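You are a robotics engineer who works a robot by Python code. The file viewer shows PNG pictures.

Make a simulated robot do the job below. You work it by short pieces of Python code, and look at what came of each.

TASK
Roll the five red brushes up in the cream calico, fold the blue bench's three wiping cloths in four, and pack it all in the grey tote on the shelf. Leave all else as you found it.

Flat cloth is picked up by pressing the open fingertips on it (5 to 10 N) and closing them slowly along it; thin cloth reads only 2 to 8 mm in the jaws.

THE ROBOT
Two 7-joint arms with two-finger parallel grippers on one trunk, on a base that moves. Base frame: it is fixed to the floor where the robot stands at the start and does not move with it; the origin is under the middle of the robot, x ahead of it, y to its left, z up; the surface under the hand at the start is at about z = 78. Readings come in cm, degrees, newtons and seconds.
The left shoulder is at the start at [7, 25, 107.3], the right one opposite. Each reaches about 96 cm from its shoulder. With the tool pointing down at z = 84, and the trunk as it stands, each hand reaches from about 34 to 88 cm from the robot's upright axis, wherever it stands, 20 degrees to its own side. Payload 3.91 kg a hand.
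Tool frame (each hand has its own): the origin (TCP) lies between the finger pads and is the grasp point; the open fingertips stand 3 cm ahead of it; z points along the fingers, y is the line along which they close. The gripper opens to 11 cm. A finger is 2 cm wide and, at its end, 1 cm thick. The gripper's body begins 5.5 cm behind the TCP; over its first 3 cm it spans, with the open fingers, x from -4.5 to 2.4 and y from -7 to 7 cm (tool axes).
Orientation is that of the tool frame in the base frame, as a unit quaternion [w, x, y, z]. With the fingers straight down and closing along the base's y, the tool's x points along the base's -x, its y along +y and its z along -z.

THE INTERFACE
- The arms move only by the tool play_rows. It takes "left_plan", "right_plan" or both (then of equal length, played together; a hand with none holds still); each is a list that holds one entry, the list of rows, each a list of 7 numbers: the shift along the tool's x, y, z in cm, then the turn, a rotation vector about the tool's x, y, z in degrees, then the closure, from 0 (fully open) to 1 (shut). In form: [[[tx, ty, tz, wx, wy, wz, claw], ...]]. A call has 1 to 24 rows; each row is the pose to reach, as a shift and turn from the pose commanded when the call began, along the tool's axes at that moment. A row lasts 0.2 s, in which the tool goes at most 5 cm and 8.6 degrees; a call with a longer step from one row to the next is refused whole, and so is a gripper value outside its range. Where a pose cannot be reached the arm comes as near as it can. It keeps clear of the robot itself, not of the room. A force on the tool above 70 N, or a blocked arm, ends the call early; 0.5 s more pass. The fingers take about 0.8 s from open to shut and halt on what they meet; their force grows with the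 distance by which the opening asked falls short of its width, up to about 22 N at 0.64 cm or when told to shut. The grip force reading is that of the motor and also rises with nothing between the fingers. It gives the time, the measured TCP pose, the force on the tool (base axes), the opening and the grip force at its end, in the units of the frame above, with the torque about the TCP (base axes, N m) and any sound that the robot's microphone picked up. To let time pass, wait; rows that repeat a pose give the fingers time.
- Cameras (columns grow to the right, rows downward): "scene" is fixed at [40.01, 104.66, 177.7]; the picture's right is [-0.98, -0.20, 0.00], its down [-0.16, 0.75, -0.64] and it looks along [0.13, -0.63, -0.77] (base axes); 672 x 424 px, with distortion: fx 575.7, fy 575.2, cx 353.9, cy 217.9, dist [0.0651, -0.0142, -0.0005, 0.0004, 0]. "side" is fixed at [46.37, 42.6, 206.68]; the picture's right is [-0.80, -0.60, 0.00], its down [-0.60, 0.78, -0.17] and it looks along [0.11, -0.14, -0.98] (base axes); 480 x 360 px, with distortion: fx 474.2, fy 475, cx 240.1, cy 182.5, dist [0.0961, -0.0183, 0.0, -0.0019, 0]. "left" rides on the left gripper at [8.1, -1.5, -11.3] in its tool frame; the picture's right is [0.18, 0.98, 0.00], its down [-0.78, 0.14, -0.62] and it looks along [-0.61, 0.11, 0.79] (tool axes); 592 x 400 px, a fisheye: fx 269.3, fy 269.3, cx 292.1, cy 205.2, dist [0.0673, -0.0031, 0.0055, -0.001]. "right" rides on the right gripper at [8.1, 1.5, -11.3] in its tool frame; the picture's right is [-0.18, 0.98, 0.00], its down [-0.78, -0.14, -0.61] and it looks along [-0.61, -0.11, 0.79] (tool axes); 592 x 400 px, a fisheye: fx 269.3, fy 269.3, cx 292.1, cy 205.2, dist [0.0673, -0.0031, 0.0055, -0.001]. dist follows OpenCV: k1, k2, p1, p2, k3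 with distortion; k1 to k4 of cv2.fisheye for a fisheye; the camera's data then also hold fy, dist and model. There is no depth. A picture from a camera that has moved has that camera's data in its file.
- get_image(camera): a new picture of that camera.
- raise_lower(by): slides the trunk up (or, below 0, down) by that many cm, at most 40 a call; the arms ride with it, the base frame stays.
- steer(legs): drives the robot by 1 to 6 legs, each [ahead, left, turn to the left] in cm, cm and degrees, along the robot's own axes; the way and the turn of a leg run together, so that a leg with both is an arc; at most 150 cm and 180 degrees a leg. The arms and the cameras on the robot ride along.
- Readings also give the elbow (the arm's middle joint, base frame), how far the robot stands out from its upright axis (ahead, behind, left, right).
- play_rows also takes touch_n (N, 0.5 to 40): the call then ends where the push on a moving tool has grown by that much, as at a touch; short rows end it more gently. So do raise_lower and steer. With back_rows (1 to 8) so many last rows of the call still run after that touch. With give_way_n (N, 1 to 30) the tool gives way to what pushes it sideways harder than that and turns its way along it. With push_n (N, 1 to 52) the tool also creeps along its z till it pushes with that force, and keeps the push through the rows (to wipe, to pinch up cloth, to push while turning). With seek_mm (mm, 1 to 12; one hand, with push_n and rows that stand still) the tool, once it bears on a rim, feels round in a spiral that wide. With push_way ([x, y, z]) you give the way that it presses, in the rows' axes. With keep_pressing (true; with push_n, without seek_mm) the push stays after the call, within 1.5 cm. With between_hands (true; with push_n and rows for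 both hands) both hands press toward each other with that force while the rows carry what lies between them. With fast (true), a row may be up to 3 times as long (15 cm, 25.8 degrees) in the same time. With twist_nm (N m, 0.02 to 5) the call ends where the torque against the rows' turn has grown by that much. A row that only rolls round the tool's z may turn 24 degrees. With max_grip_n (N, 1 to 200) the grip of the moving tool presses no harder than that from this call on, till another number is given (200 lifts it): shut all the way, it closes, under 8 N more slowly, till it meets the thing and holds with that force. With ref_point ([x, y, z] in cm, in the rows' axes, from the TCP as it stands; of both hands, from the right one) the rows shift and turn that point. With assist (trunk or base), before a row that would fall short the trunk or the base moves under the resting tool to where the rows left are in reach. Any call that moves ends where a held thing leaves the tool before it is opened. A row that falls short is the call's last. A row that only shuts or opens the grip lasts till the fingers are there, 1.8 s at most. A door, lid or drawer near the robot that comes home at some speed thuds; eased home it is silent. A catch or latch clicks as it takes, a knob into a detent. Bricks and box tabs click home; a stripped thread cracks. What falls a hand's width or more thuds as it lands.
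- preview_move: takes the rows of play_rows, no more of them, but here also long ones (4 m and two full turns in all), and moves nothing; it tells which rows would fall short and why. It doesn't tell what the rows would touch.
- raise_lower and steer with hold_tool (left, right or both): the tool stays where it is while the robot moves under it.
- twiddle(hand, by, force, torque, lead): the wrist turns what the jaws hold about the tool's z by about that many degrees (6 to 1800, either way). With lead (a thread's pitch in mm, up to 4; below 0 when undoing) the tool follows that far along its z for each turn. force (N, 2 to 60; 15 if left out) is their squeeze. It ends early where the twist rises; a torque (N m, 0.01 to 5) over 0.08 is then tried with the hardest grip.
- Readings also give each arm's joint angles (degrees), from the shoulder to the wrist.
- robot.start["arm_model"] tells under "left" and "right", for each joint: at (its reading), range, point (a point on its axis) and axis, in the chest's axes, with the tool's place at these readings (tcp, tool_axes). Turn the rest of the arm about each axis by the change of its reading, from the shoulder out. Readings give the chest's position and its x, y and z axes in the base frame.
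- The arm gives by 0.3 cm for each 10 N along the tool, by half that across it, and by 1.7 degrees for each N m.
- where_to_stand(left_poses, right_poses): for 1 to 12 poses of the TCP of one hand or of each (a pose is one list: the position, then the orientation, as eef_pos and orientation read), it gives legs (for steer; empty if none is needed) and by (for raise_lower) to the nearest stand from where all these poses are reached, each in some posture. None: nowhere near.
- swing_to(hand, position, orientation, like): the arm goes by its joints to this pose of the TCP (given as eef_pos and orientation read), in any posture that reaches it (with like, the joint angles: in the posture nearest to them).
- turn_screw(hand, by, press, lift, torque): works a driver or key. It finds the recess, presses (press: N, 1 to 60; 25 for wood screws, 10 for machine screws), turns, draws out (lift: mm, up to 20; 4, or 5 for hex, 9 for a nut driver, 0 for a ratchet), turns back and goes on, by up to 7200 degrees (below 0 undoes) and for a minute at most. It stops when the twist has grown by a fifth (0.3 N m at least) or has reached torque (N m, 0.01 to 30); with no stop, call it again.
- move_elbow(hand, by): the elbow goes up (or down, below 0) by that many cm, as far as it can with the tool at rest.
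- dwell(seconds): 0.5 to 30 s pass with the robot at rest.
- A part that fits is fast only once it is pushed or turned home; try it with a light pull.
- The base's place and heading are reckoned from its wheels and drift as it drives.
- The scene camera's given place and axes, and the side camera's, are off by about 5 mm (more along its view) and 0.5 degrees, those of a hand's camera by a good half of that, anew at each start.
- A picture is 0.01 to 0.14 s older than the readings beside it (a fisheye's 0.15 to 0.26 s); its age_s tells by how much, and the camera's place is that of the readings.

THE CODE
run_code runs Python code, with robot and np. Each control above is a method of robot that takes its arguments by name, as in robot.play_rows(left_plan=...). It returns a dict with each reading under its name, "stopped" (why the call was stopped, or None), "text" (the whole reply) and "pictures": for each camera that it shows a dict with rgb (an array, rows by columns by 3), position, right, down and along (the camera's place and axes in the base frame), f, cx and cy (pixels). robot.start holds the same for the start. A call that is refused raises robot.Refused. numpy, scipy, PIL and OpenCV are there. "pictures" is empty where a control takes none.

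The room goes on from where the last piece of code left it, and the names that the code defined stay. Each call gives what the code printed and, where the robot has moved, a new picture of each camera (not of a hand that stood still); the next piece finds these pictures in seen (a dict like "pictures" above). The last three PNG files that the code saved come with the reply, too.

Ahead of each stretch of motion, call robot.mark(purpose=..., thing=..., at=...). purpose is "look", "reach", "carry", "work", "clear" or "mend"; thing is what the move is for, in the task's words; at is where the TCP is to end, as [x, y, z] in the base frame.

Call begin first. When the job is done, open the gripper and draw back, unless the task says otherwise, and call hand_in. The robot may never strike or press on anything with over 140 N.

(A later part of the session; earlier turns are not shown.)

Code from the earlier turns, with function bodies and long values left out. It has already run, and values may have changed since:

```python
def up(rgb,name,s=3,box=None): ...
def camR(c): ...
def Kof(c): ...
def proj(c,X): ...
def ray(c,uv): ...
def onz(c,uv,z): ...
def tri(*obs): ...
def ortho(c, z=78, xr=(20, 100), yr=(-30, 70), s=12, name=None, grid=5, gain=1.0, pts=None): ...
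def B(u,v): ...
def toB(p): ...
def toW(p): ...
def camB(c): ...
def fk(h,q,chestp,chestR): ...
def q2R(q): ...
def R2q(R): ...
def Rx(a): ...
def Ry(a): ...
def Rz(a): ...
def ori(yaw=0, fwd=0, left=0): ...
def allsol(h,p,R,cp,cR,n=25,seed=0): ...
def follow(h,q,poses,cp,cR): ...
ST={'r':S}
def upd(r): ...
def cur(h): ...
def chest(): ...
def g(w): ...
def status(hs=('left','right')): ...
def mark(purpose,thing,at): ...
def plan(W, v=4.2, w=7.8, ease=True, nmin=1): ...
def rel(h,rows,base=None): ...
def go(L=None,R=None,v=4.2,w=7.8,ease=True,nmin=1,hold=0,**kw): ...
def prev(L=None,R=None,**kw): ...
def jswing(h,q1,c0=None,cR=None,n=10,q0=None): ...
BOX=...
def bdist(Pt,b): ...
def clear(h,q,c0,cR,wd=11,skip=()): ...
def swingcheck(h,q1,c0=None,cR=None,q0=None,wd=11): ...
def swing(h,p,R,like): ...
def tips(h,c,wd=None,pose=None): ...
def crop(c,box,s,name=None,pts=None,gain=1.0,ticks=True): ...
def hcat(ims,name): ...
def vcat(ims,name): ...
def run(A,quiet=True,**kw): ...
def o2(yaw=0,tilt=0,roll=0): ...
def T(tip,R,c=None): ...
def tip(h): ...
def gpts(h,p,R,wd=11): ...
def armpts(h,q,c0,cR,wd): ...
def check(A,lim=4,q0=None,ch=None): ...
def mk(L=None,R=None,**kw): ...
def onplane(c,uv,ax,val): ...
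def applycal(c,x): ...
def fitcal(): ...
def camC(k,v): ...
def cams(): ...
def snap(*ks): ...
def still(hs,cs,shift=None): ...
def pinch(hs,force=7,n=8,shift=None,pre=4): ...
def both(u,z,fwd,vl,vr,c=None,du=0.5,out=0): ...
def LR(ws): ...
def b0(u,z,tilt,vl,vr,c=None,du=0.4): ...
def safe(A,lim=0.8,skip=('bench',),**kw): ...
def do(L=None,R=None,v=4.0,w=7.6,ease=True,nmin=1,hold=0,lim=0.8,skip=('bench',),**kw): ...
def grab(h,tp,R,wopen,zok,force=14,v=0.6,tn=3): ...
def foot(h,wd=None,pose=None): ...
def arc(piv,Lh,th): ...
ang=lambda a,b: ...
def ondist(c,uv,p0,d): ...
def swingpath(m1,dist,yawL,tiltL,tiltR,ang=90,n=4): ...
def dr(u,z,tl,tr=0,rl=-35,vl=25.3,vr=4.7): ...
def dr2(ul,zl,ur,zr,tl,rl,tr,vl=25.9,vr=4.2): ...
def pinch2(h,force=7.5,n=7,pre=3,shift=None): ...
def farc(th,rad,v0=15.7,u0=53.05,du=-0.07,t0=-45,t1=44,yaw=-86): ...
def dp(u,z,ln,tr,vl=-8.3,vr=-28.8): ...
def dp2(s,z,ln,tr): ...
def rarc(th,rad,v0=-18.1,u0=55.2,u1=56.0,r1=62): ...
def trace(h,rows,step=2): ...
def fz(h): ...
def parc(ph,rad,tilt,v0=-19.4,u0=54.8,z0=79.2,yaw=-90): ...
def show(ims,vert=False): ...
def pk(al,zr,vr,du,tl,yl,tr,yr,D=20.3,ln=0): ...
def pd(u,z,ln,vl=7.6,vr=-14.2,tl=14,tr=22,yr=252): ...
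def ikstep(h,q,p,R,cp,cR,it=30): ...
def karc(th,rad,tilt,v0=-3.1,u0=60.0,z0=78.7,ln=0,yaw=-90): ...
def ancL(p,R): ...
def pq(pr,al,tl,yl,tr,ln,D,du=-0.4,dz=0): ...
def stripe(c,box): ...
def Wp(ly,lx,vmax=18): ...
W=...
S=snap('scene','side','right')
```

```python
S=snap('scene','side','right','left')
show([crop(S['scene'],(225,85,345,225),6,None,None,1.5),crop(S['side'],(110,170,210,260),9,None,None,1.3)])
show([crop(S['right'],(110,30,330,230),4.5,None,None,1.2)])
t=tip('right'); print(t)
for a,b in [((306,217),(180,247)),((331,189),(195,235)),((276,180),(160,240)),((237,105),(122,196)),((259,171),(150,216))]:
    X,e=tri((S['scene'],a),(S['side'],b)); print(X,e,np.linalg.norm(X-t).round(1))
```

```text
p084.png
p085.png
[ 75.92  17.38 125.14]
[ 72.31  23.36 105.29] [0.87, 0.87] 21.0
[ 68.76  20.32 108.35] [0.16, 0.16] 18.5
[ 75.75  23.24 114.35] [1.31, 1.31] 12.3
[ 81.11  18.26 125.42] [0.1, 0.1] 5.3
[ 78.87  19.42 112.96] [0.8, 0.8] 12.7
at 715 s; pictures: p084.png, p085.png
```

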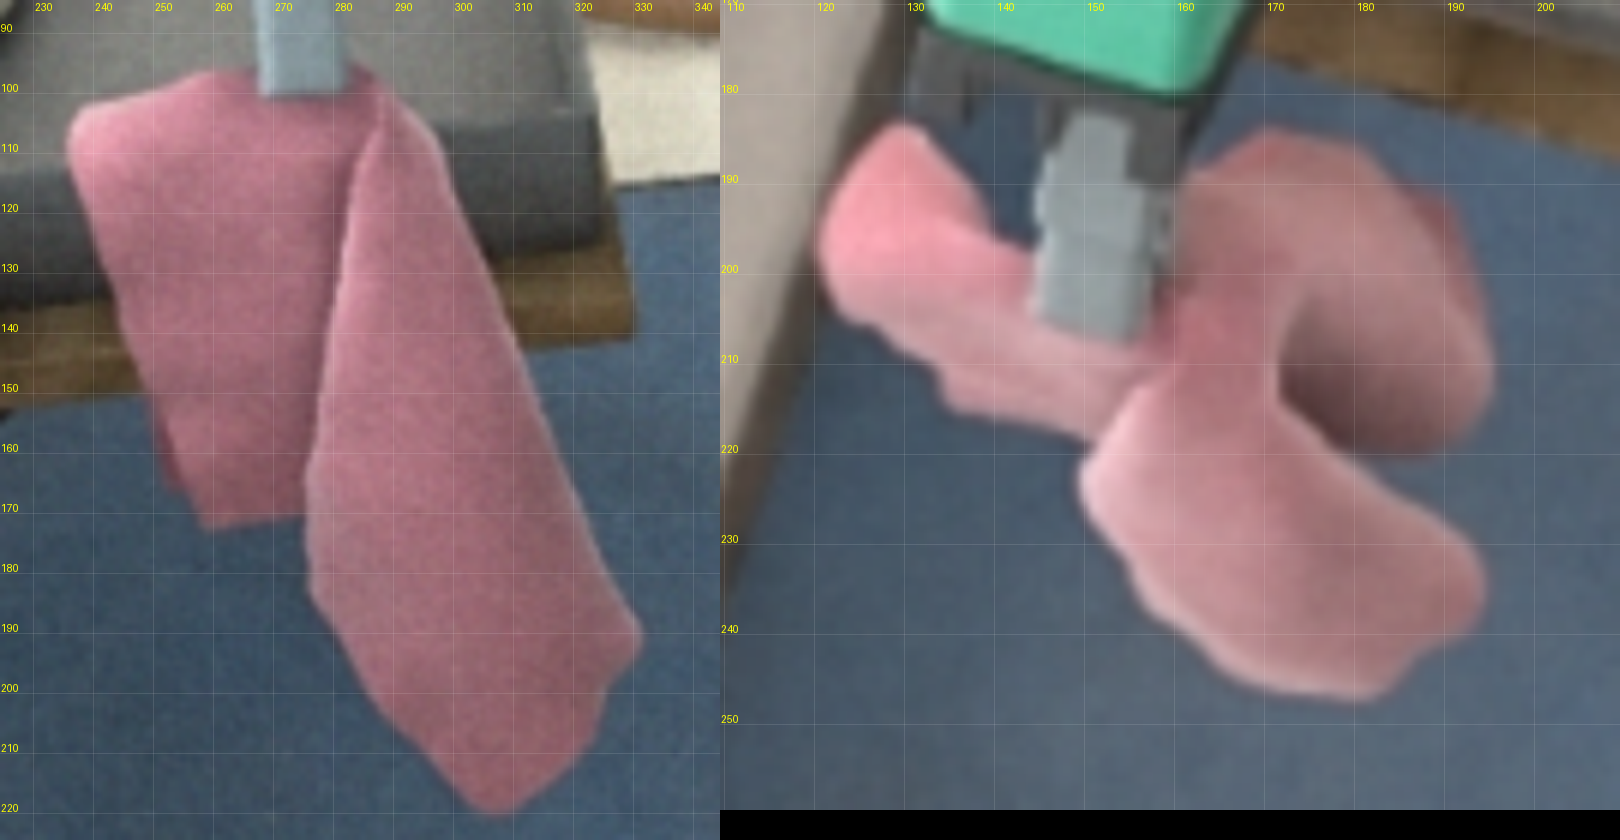

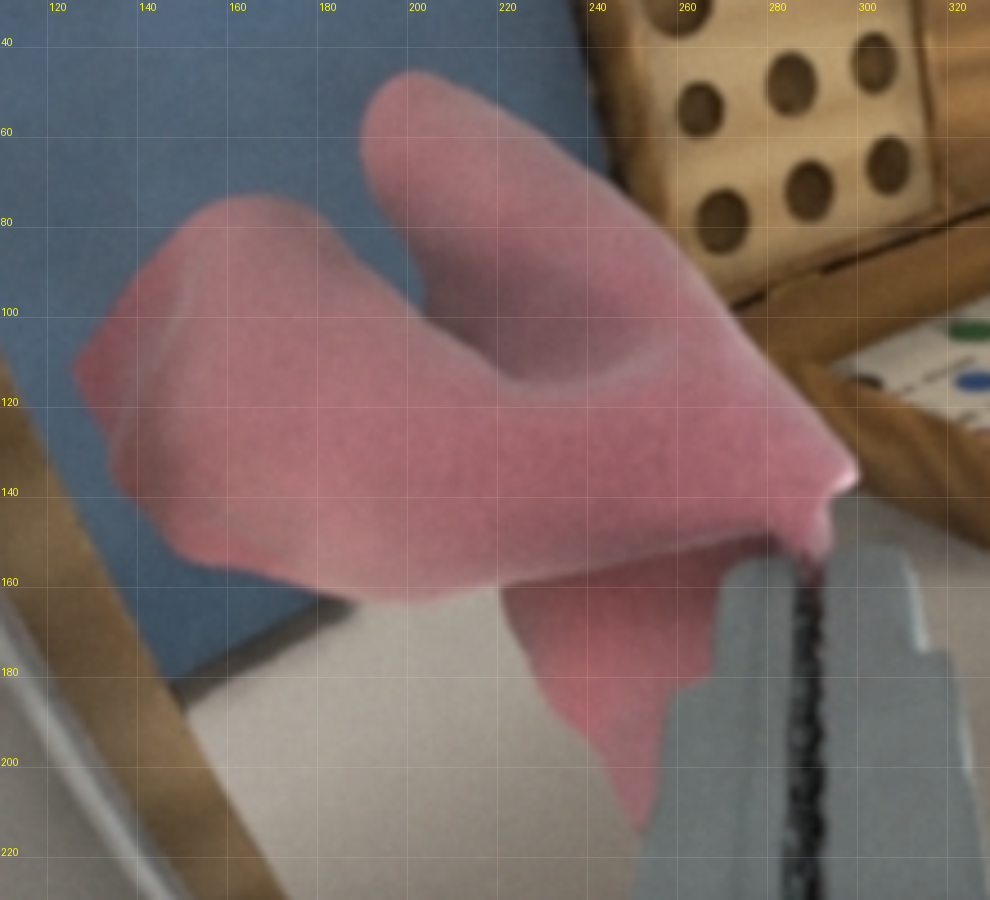

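```python
from PIL import Image, ImageDraw
def sheet(ids,W=480,H=260,nc=4):
    im=Image.new('RGB',(W*nc,H*int(np.ceil(len(ids)/nc))))
    for k,i in enumerate(ids):
        a=Image.open('/workdir/runs/start0/p%03d.png'%i).convert('RGB'); a.thumbnail((W,H)); im.paste(a,((k%nc)*W,(k//nc)*H)); ImageDraw.Draw(im).text(((k%nc)*W+3,(k//nc)*H+3),str(i),fill=(255,255,255))
    return im
sheet(list(range(1,25))).save('/workdir/runs/start0/sh1.png'); sheet(list(range(25,49))).save('/workdir/runs/start0/sh2.png'); sheet(list(range(49,71))).save('/workdir/runs/start0/sh3.png')
```

```text
at 715 s; pictures: sh1.png, sh2.png, sh3.png
```

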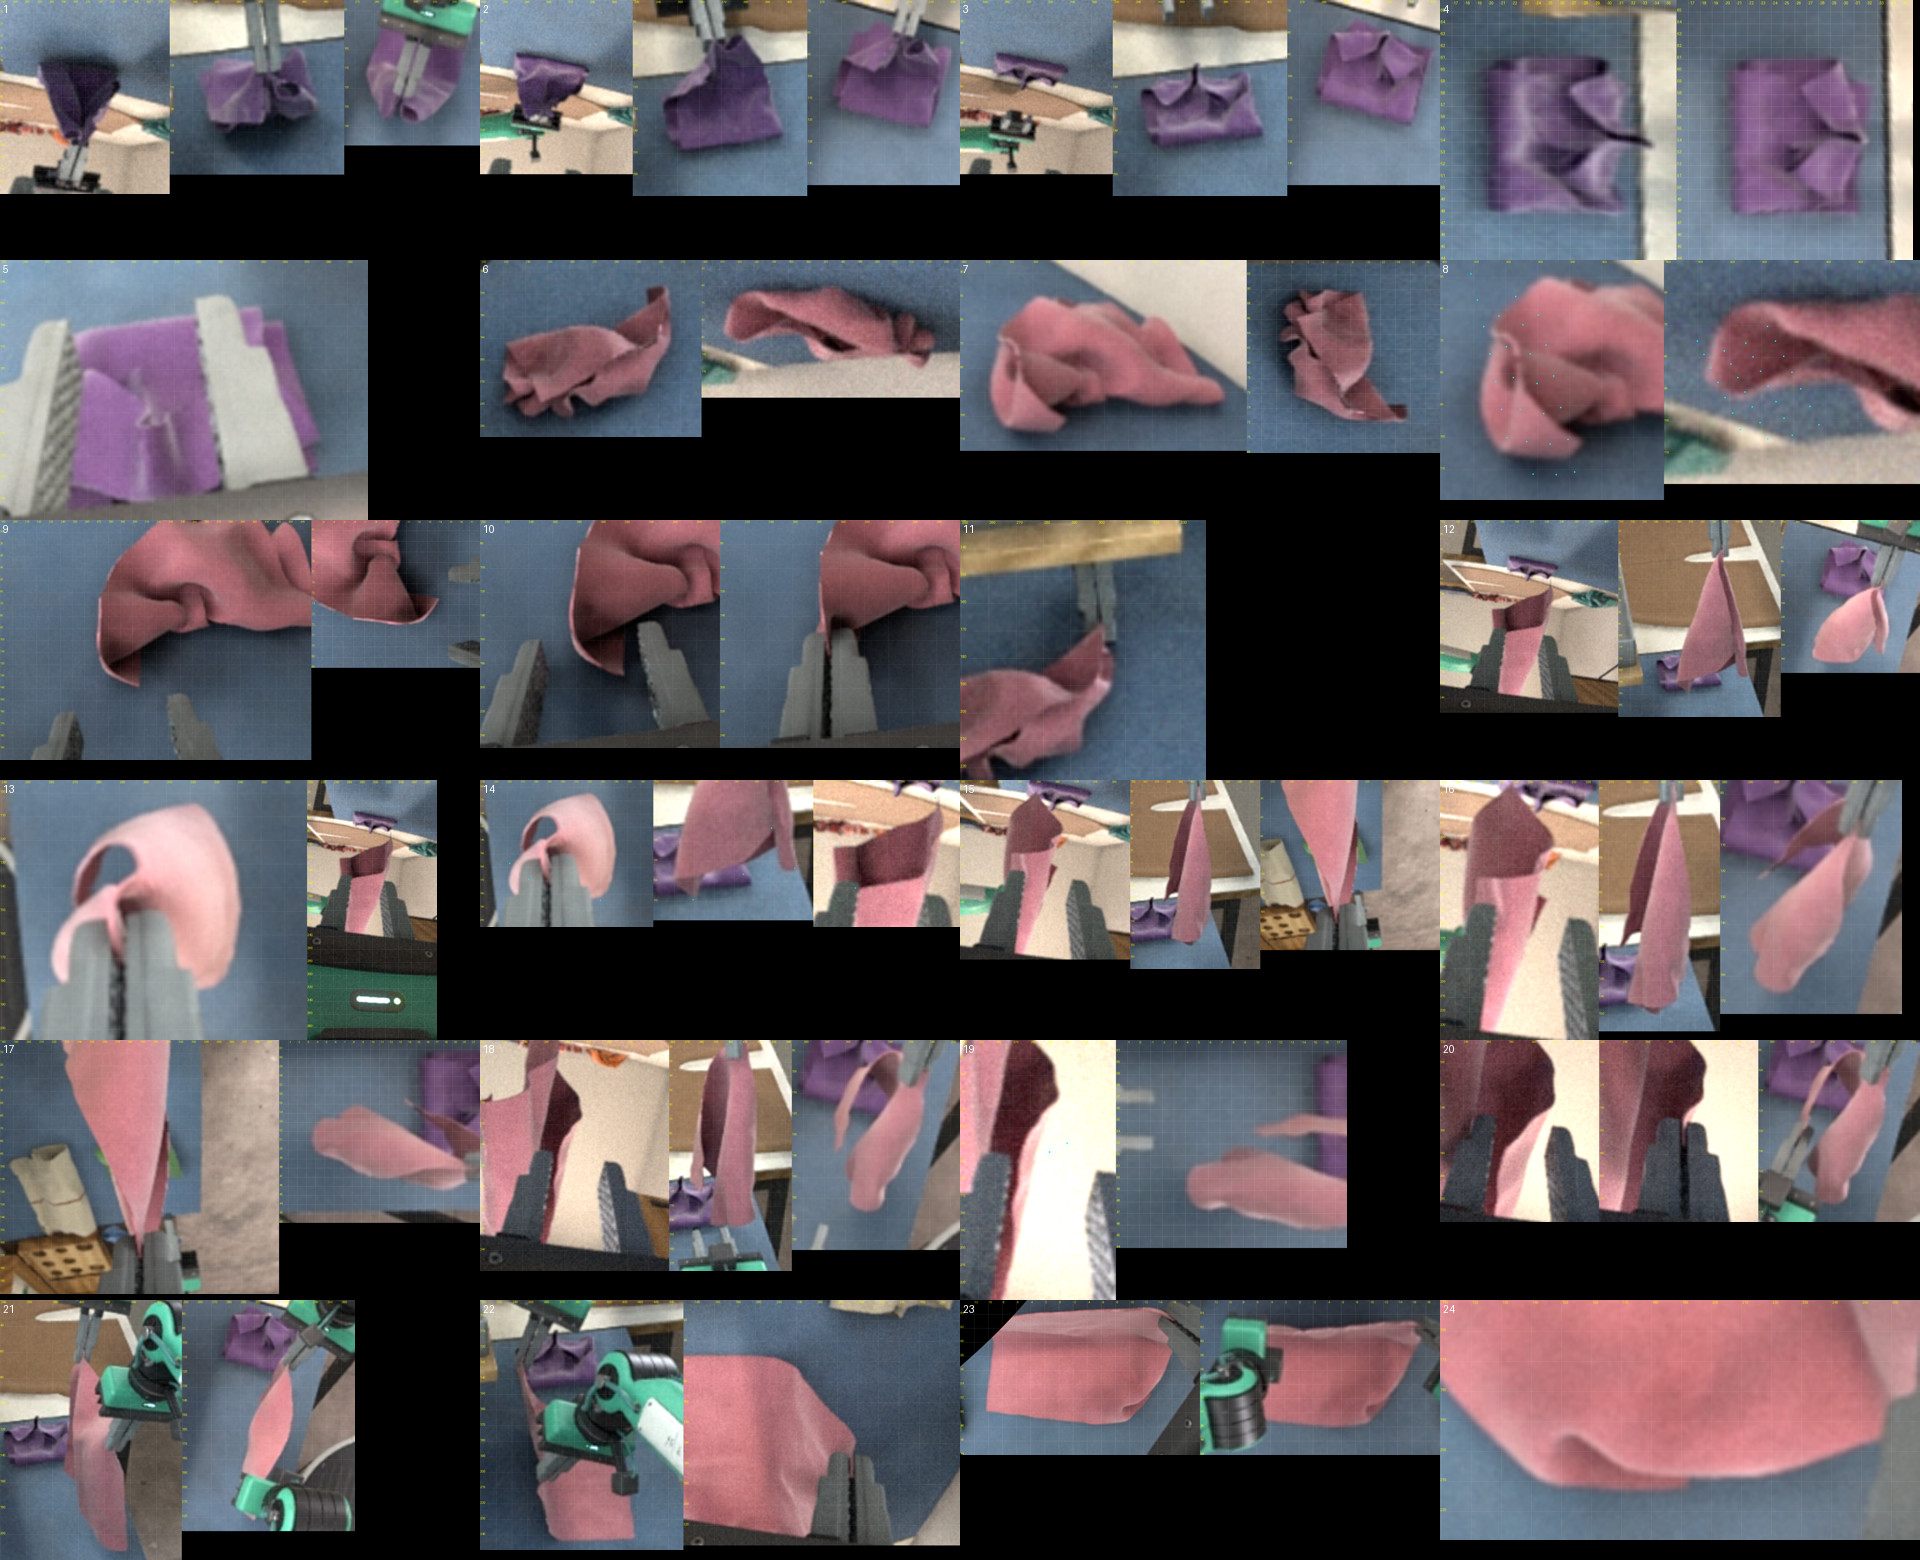

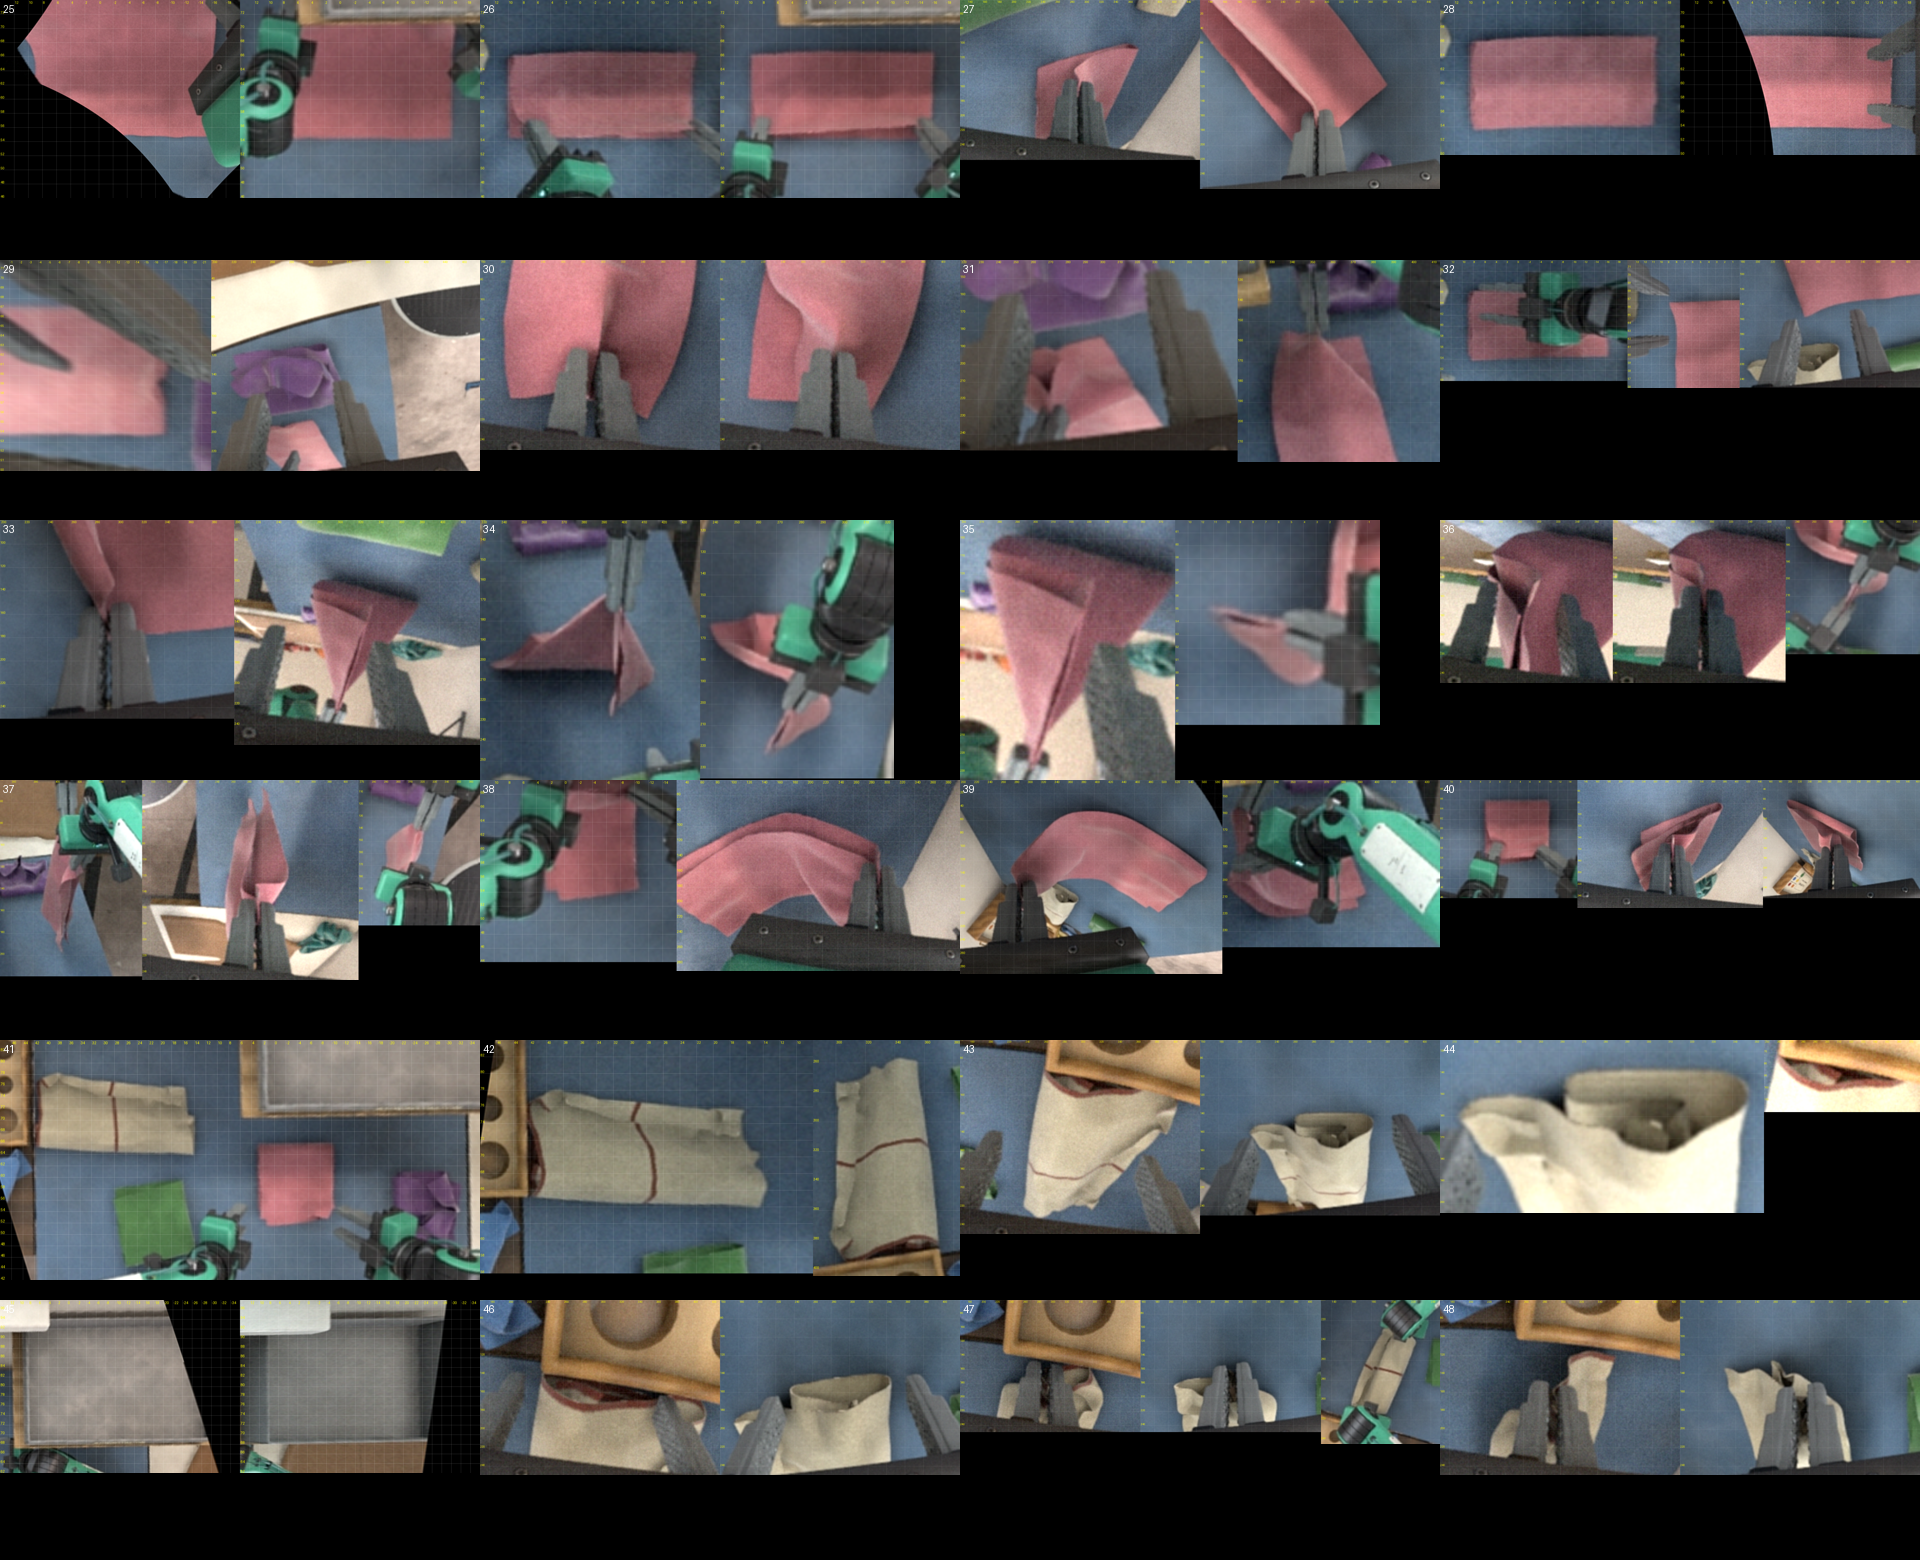

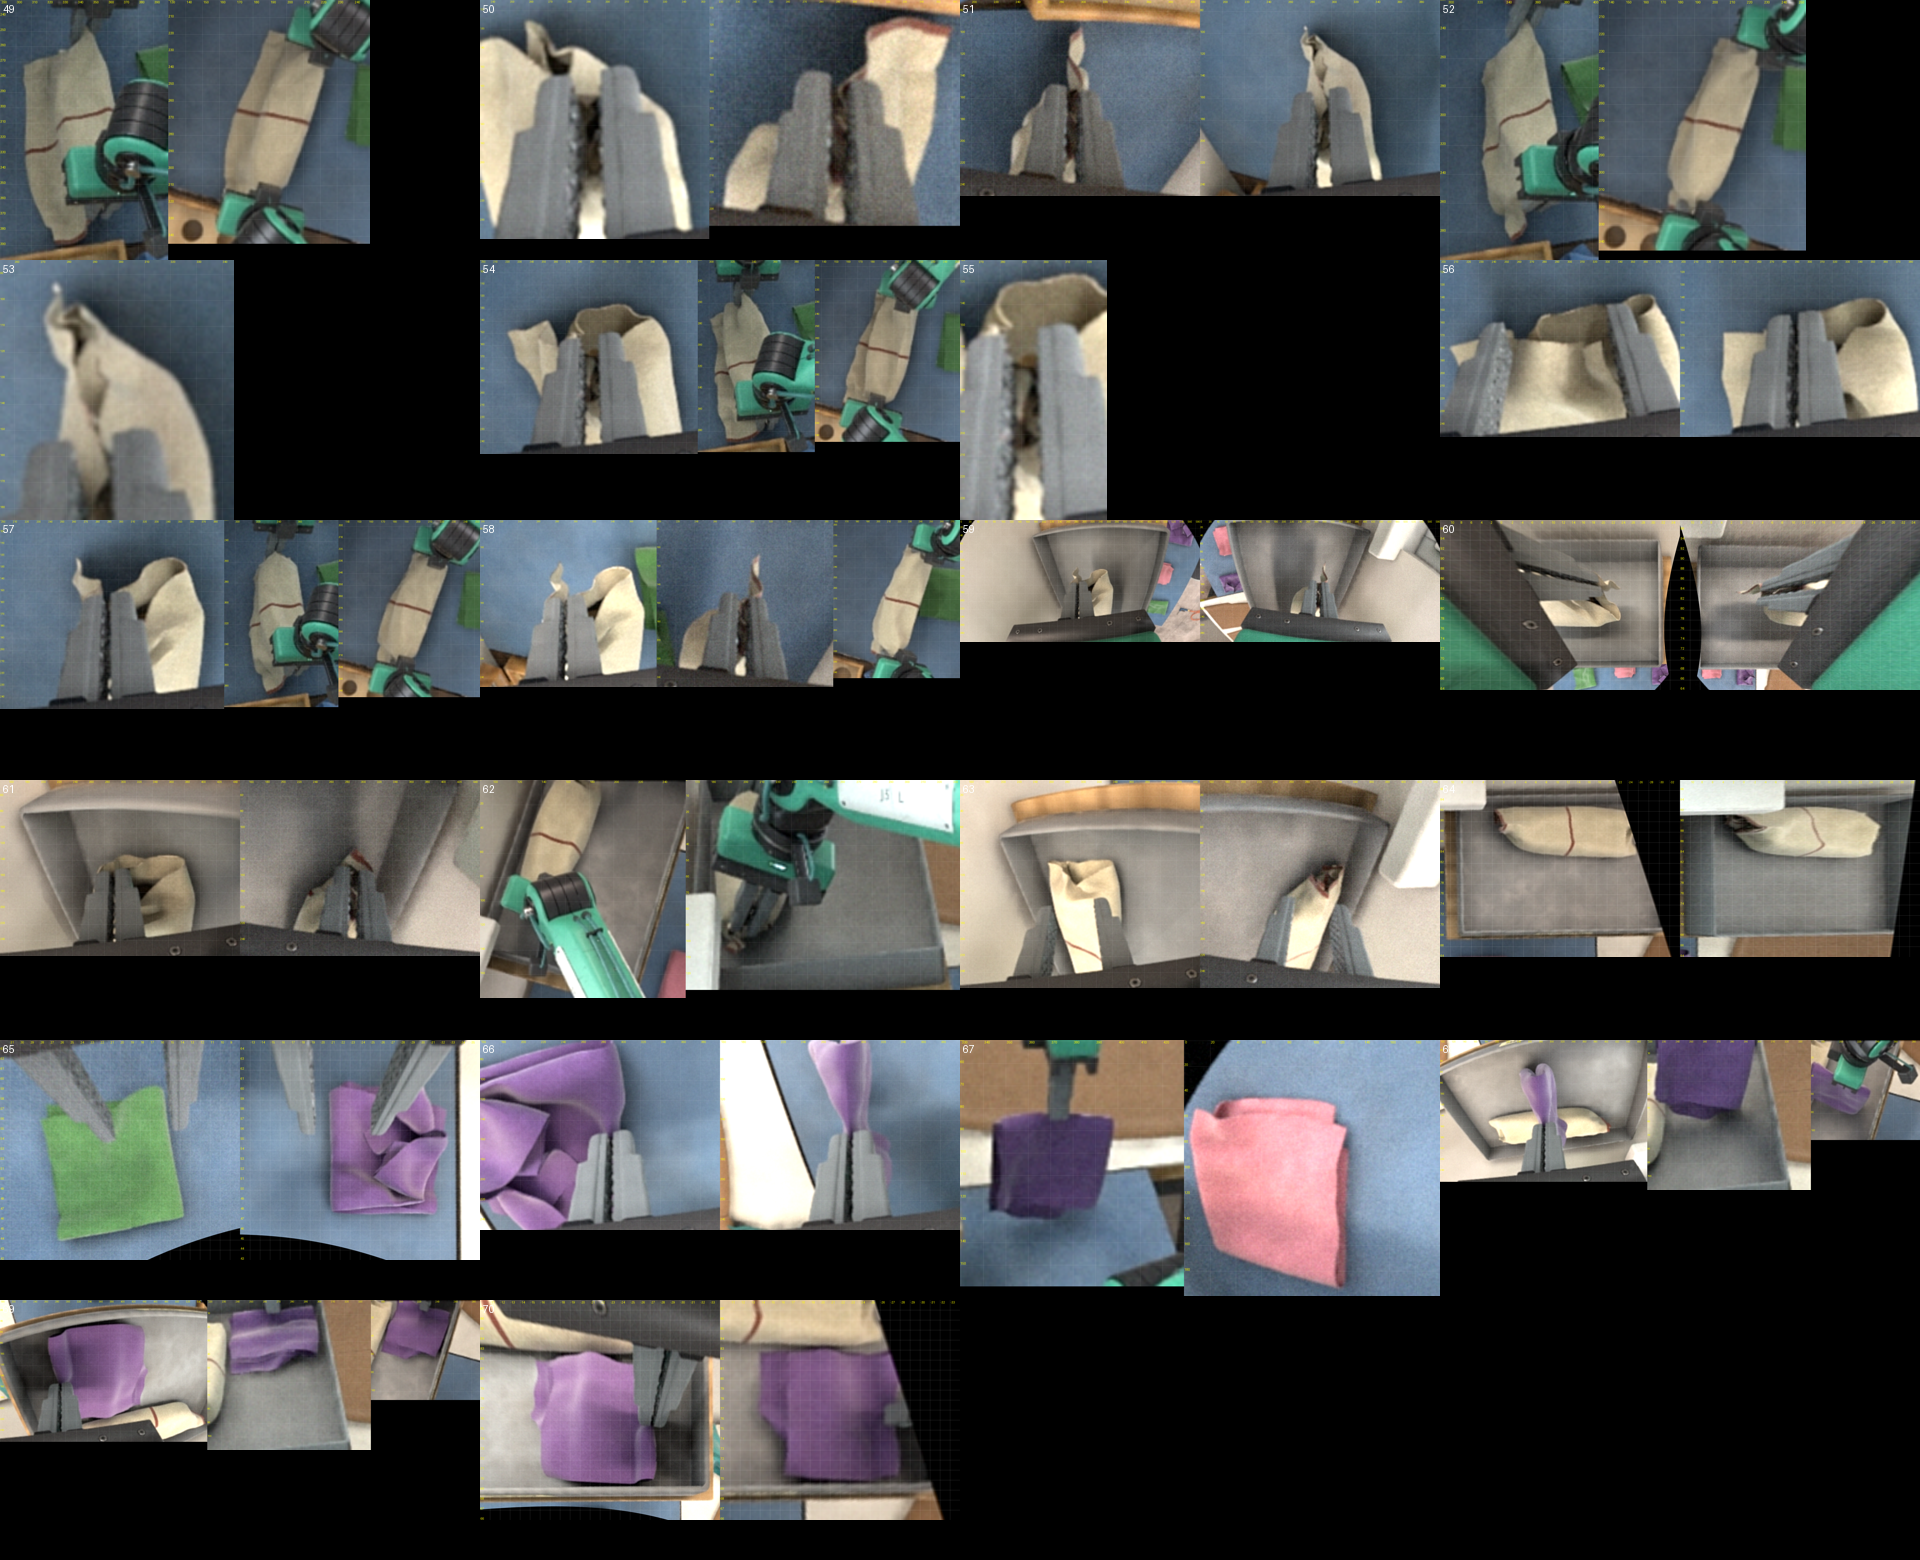

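```python
def clothclear(A,h,Lc=21,rad=6):
    c0,cR=chest(); o='left' if h=='right' else 'right'; q=np.array(ST['r'][o+'_joint angles'],float); out=[]
    for i,(p,R,c) in enumerate(A[h]):
        t=p+3*R[:,2]; P=np.array([t-[0,0,k] for k in np.linspace(4,Lc-2,6)])
        if o in A: q,e,_=ikstep(o,q,A[o][i][0],A[o][i][1],c0,cR)
        G,r=armpts(o,q,c0,cR,4)
        da=(np.linalg.norm(P[:,None]-G[None],axis=-1)-r[None]).min()
        db=min(bdist(P,BOX[k]).min() for k in('shelf','toteF','toteL'))
        out.append((i,round(float(da),1),round(float(db),1)))
    return out
WL=[T((52.5,15,88),o2(-35,32),g(4)),T((54,11,90),o2(-72,58),g(4.5)),T((55,6,92),o2(-88,72),g(4.5)),T((55,1,93.5),o2(-90,76),g(4.5))]
WR=[T((69,18.5,129),Rx(26)@o2(18,0),1.0),T((58,11,129),Ry(-6)@Rx(14)@o2(50,0),1.0),T((55,-6,120),Ry(-5)@Rx(5)@o2(80,0),1.0),T((55,-14,106),o2(90,0),1.0)]
A=mk(WL,WR,v=3.2,w=7.0); safe(A,1.0); print(clothclear(A,'right')); trace('left',A['left'],4); trace('right',A['right'],4)
```

```text
OK rows 27 arm-arm 18.1 {} [] [] {'left': [60, 46, -104, 93, -2, 35, 52], 'right': [78, 32, -85, 112, 79, -92, -11]}
[(0, 18.2, 7.3), (1, 19.3, 7.7), (2, 20.2, 8.0), (3, 20.7, 8.2), (4, 20.8, 8.2), (5, 20.7, 8.3), (6, 20.5, 8.2), (7, 20.2, 8.1), (8, 19.4, 8.0), (9, 18.0, 7.5), (10, 16.3, 6.8), (11, 14.7, 6.7), (12, 13.6, 7.2), (13, 13.2, 8.0), (14, 13.4, 8.7), (15, 13.6, 9.5), (16, 14.1, 10.2), (17, 15.0, 10.8), (18, 15.5, 11.3), (19, 14.8, 11.6), (20, 14.5, 11.8), (21, 14.2, 11.8), (22, 14.1, 11.9), (23, 14.3, 11.9), (24, 14.8, 12.2), (25, 15.0, 13.2), (26, 15.1, 13.9)]
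0 tip [52.7 16.7 85.1] elb [ 42.3  45.3 129. ] wr [ 51.9  16.9 107.1] [  82   42 -124  108   66  -54   83] 0.0
4 tip [52.3 16.  86.8] elb [ 39.4  48.4 129.2] wr [ 46.   19.  107.6] [  81   48 -127  118   40  -47   79] 0.0
8 tip [52.5 14.8 88.2] elb [ 35.8  51.3 128.5] wr [ 42.9  22.4 106.4] [  79   55 -128  120   16  -35   71] 0.0
12 tip [53.5 12.4 89.3] elb [ 33.  53. 127.] wr [ 45.6  27.2 103.5] [  73   59 -122  112    0   -5   64] 0.0
16 tip [54.4  9.7 90.6] elb [ 32.8  52.2 123.7] wr [ 50.1  28.7 100.8] [  64   57 -111  102   -5   19   57] 0.0
20 tip [55.   6.3 91.9] elb [ 35.1  49.7 121.3] wr [54.  27.1 98.9] [  61   51 -106   94   -4   34   53] 0.0
24 tip [55.   2.5 93.1] elb [ 36.5  47.9 120.1] wr [54.8 23.7 98.8] [  60   48 -105   93   -2   35   52] 0.01
26 tip [55.   1.  93.5] elb [ 37.   47.2 119.6] wr [55.  22.3 98.8] [  60   46 -104   93   -2   35   52] 0.0
0 tip [ 75.7  17.7 125.5] elb [ 51.2 -22.8 132.7] wr [ 75.1   3.7 142.5] [ 86  -8 -63  47  91 -74  49] 0.0
4 tip [ 72.7  18.6 128.1] elb [ 50.8 -21.  135.8] wr [ 72.6   6.9 146.7] [ 91 -11 -65  47  91 -81  46] 0.0
8 tip [ 68.4  18.4 129. ] elb [ 50.8 -21.4 137.2] wr [ 68.3   9.1 148.9] [ 93 -10 -68  54  90 -86  44] 0.0
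12 tip [ 60.8  14.3 129. ] elb [ 51.6 -26.3 137.8] wr [ 59.6   7.7 150. ] [ 94  -3 -71  76  89 -91  40] 0.0
16 tip [ 56.6   6.6 127.8] elb [ 51.7 -32.8 137.9] wr [ 54.7   2.3 149.2] [ 94   6 -72  93  90 -96  28] 0.0
20 tip [ 55.   -5.4 120.6] elb [ 49.7 -43.4 134. ] wr [ 53.1  -7.5 142.4] [ 89  22 -76 109  88 -97   8] 0.0
24 tip [ 54.9 -12.3 110.6] elb [ 46.9 -49.  129.1] wr [ 54.4 -12.8 132.6] [ 81  30 -82 113  83 -94  -6] 0.0
26 tip [ 55. -14. 106.] elb [ 46.  -49.9 127.1] wr [ 55. -14. 128.] [ 78  32 -85 112  79 -92 -11] 0.0
at 715 s; pictures: none, as the robot has not moved
```

```python
mark('mend','pink wiping cloth',(55,-14,109))
r=run(A); status()
S=snap('scene','side','left','right')
show([crop(S['left'],(150,0,450,300),3),crop(S['scene'],(320,50,470,220),5,None,None,1.3)])
```

```text
left p [55.02  3.86 94.16] z [ 0.   -0.97 -0.24] x [ 0.    0.24 -0.97] w 4.56 gf 0.0 F [-0.2  0.1 -0.3] q [  61   46 -106   94    0   34   50] elb [ 37.  47. 120.]
right p [ 54.88 -14.   109.19] z [-0.   -0.01 -1.  ] x [-0.   -1.    0.01] w 0.25 gf 5.0 F [ 0.2 -0.2  0.2] q [ 77  32 -84 112  79 -93 -11] elb [ 46. -50. 127.]
t 723.2 stopped None chest [  5.2  -5.2 134.6]
p086.png
at 724 s; pictures: scene, right, left, side, p086.png
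```

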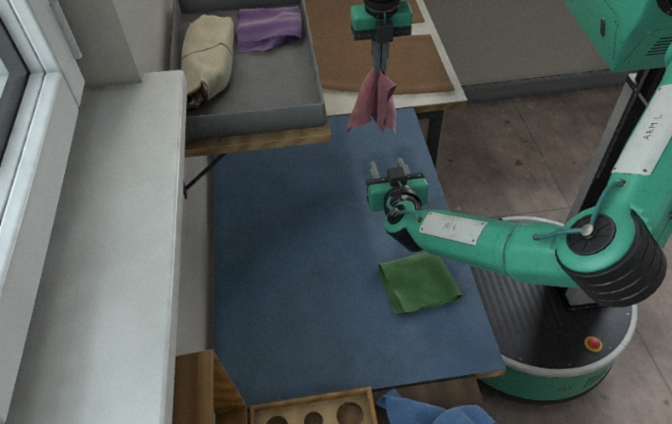

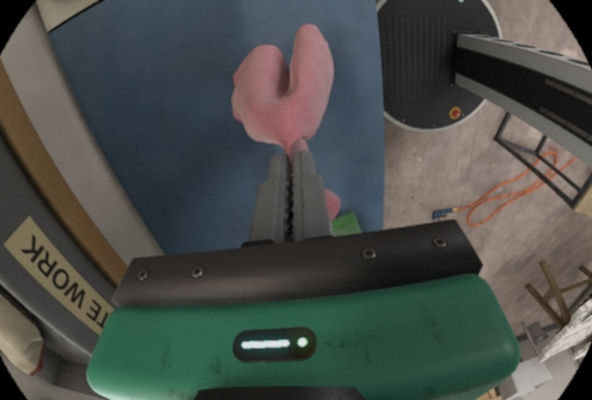

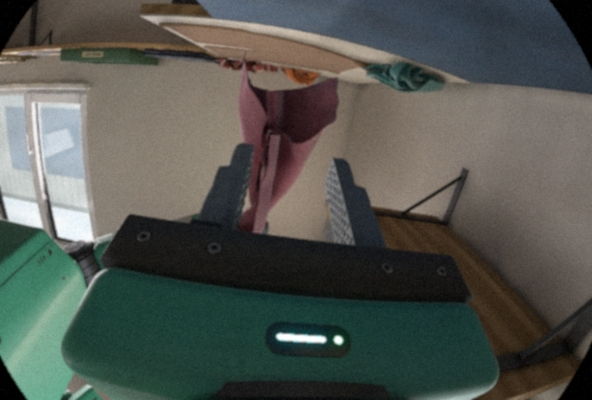

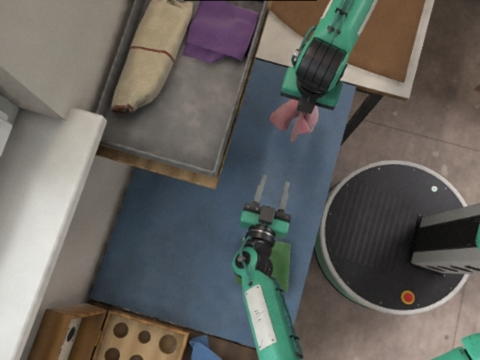

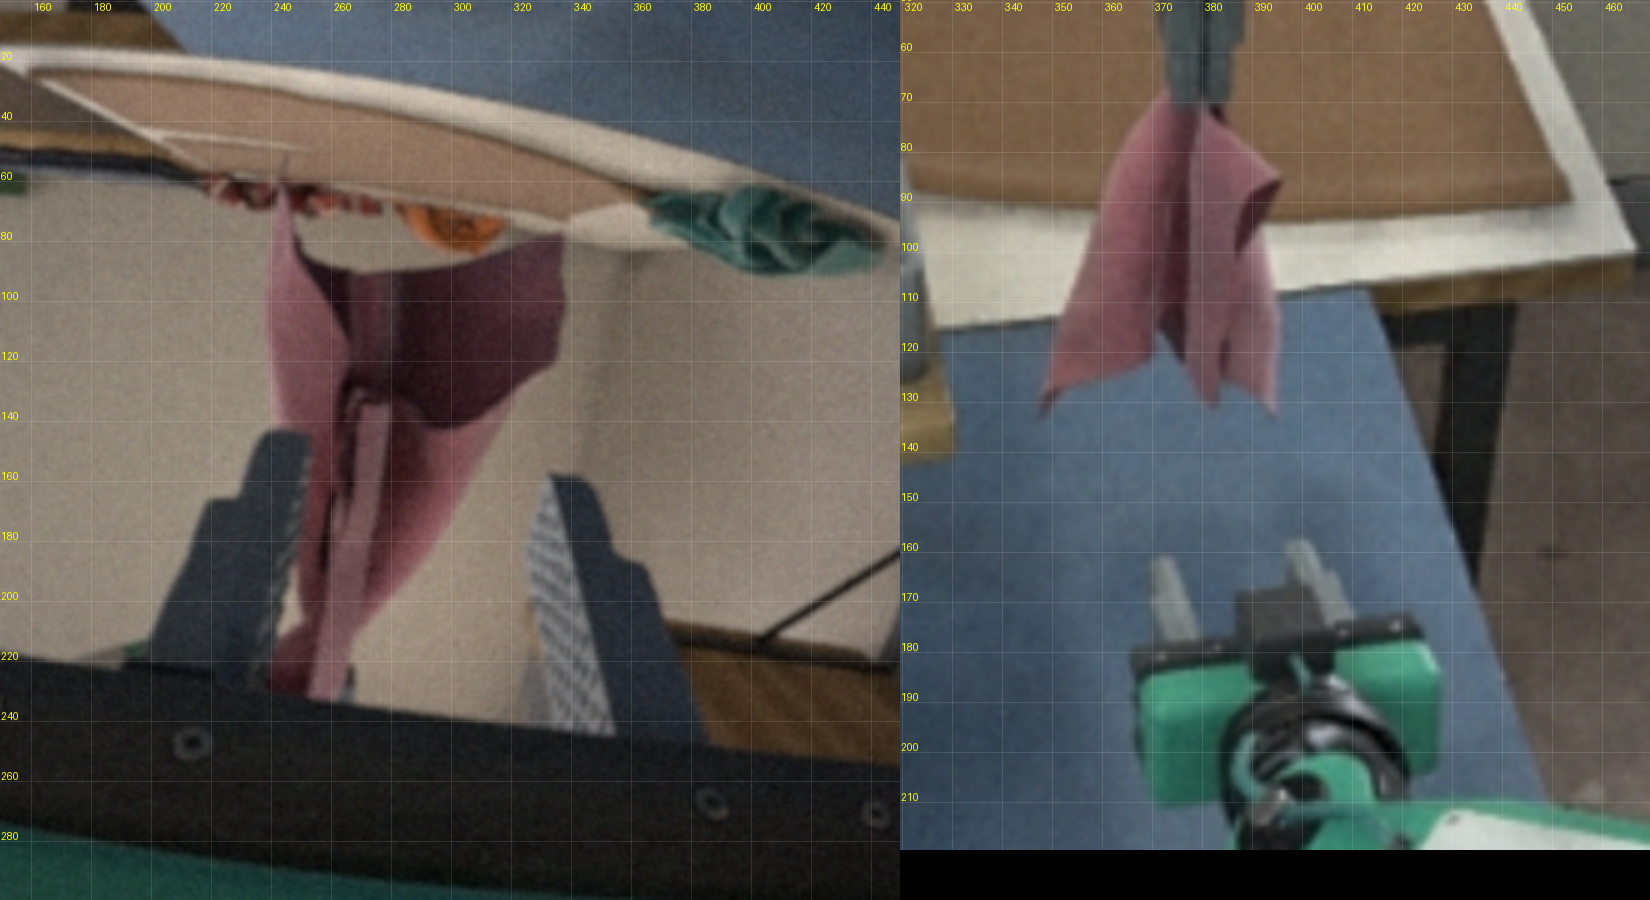

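```python
def snapn(k,n=4):
    cs=[snap(k)[k] for _ in range(n)]; c=dict(cs[-1]); c['rgb']=np.mean([x['rgb'].astype(float) for x in cs],0).round().astype(np.uint8); return c
S={k:snapn(k) for k in('left','scene','side')}
show([crop(S['left'],(225,45,345,240),5,None,None,1.7),crop(S['scene'],(340,60,405,140),12,None,None,1.3),crop(S['side'],(262,90,325,150),9,None,None,1.2)])
for a,b in [((381,131),(273,134)),((348,133),(337,77)),((394,134),(244,55))]:
    print(tri((S['scene'],a),(S['left'],b)))
```

```text
p087.png
(array([54.16, -9.52, 93.22]), [0.64, 0.64])
(array([ 60.68, -18.26,  85.95]), [0.4, 0.4])
(array([ 49.48, -16.53,  85.5 ]), [0.76, 0.76])
at 724 s; pictures: p087.png
```

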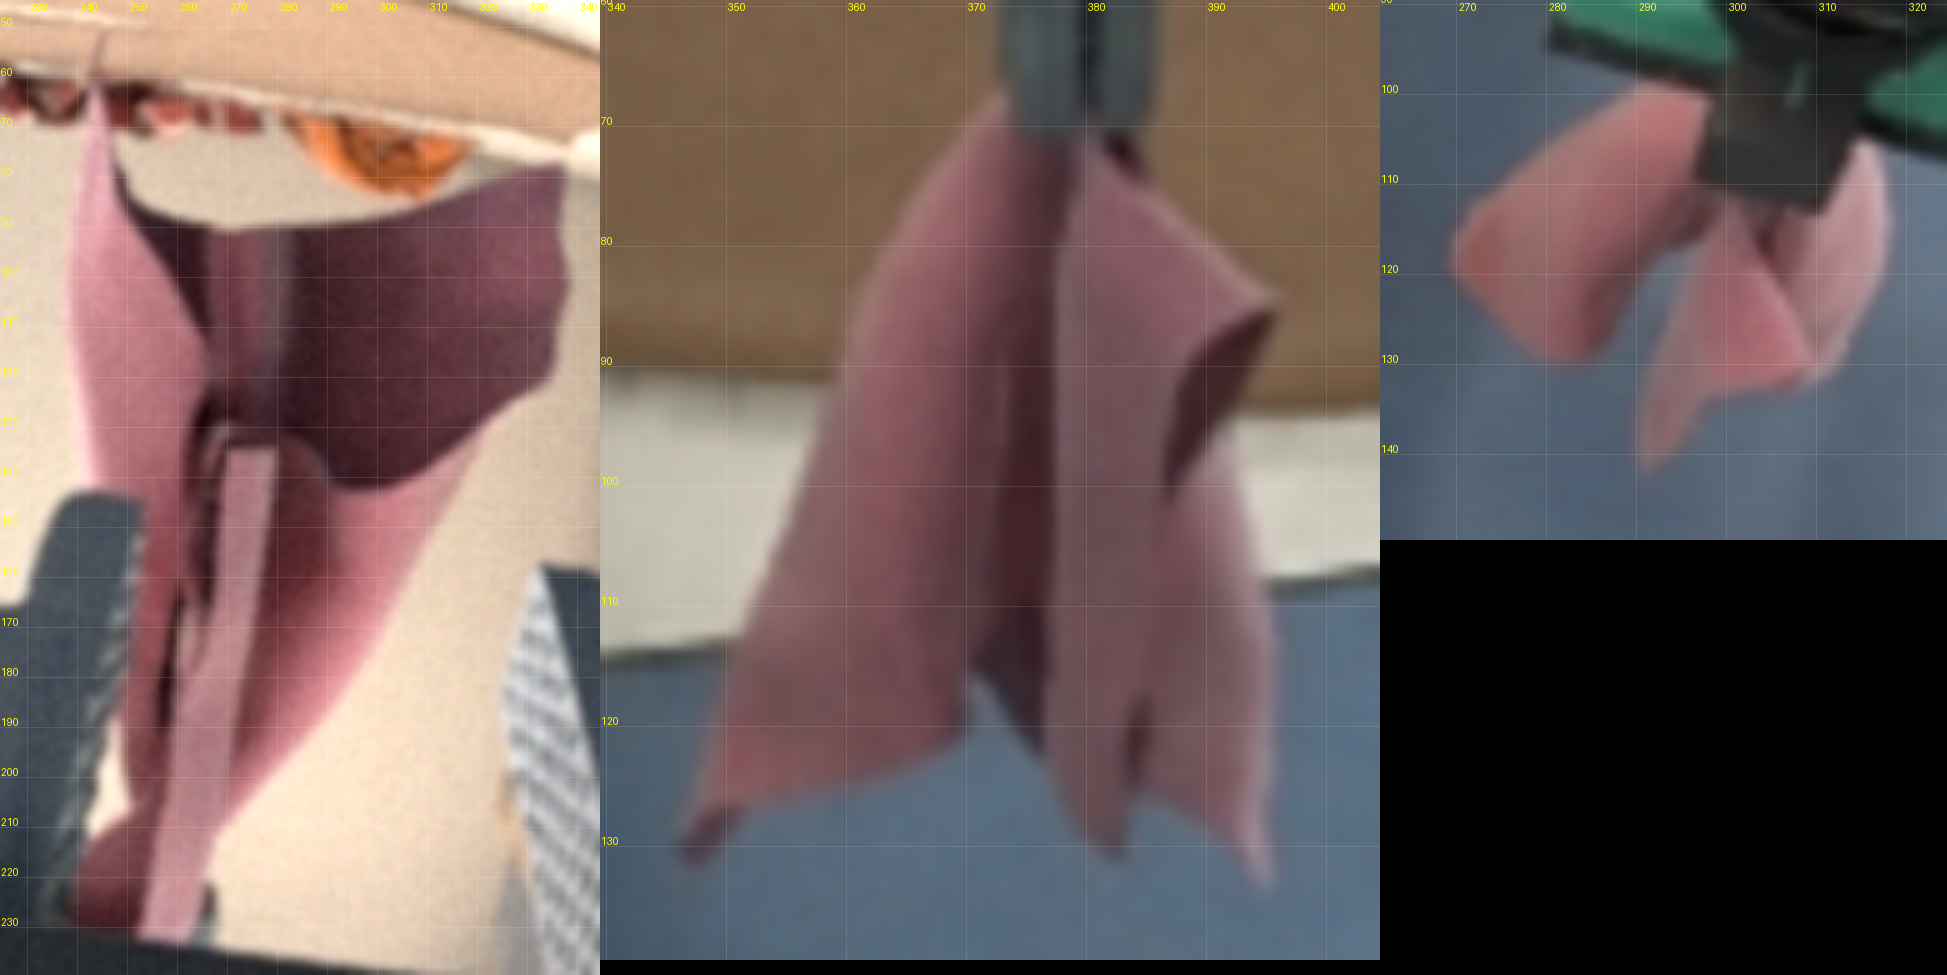

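```python
print('C1',tri((S['scene'],(383,131.5)),(S['side'],(291,143))),tri((S['scene'],(383,131.5)),(S['left'],(270,134))),tri((S['side'],(291,143)),(S['left'],(270,134))))
print('C1b',tri((S['scene'],(379,128)),(S['left'],(279,134))))
print('M1',tri((S['scene'],(396.5,84.5)),(S['side'],(309.5,130.5))))
print('C2?',tri((S['scene'],(385.5,125)),(S['left'],(265,135))))
print('tips L',tip('left'),'R',tip('right'))
for k in('scene','side'): 
    print(k,[proj(S[k],tip('left')+s*cur('left')[1][:,1]*2.78).round(1) for s in(-1,1)],proj(S[k],tip('right')).round(1))
print([ (uv,onplane(S['left'],uv,1,-9.3).round(1)) for uv in [(270,134),(279,134),(265,135),(262,160),(262,178),(260,200)]])
```

```text
C1 (array([54.7 , -8.47, 93.88]), [0.15, 0.15]) (array([53.82, -9.26, 93.23]), [0.58, 0.58]) (array([54.03, -8.69, 93.22]), [0.79, 0.79])
C1b (array([ 54.6 , -10.46,  93.3 ]), [0.48, 0.48])
M1 (array([ 52.11,  -9.08, 105.45]), [0.07, 0.07])
C2? (array([ 53.17, -10.74,  93.69]), [0.43, 0.43])
tips L [55.03  0.95 93.43] R [ 54.87 -14.02 106.19]
scene [array([401.6, 161.9]), array([375.1, 164.8])] [378.7  68.1]
side [array([290.3, 182.7]), array([268.3, 176.1])] [304.4 105.4]
[((270, 134), array([53.2, -9.3, 93.3])), ((279, 134), array([54.1, -9.3, 93.2])), ((265, 135), array([52.8, -9.3, 93.5])), ((262, 160), array([52.8, -9.3, 96. ])), ((262, 178), array([53.1, -9.3, 97.9])), ((260, 200), array([ 53.2,  -9.3, 100.4]))]
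at 724 s; pictures: none, as the robot has not moved
```

```python
mark('mend','two corners of the pink wiping cloth',(53.2,-8.7,95.4))
r=do(L=[T((53.3,-6,94.8),o2(-90,78),g(3.4)),T((53.2,-11.6,94.8),o2(-90,78),g(3.0))],v=2.0,lim=1.0); status(['left'])
S={k:snapn(k,3) for k in('left','scene','side')}
show([crop(S['left'],(200,30,380,240),4.5,None,None,1.7),crop(S['scene'],(340,60,420,160),9,None,None,1.3),crop(S['side'],(262,90,330,170),9,None,None,1.2)])
```

```text
OK rows 8 arm-arm 10.6 {} [] [] {'left': [59, 34, -102, 95, 3, 23, 50]}
left p [53.22 -8.7  95.5 ] z [ 0.   -0.98 -0.21] x [-0.    0.21 -0.98] w 3.07 gf 0.1 F [ 1.  -0.2 -0.2] q [  58   34 -102   96    2   22   50] elb [ 41.  41. 116.]
t 726.2 stopped None chest [  5.2  -5.2 134.6]
p088.png
at 726 s; pictures: scene, left, side
```

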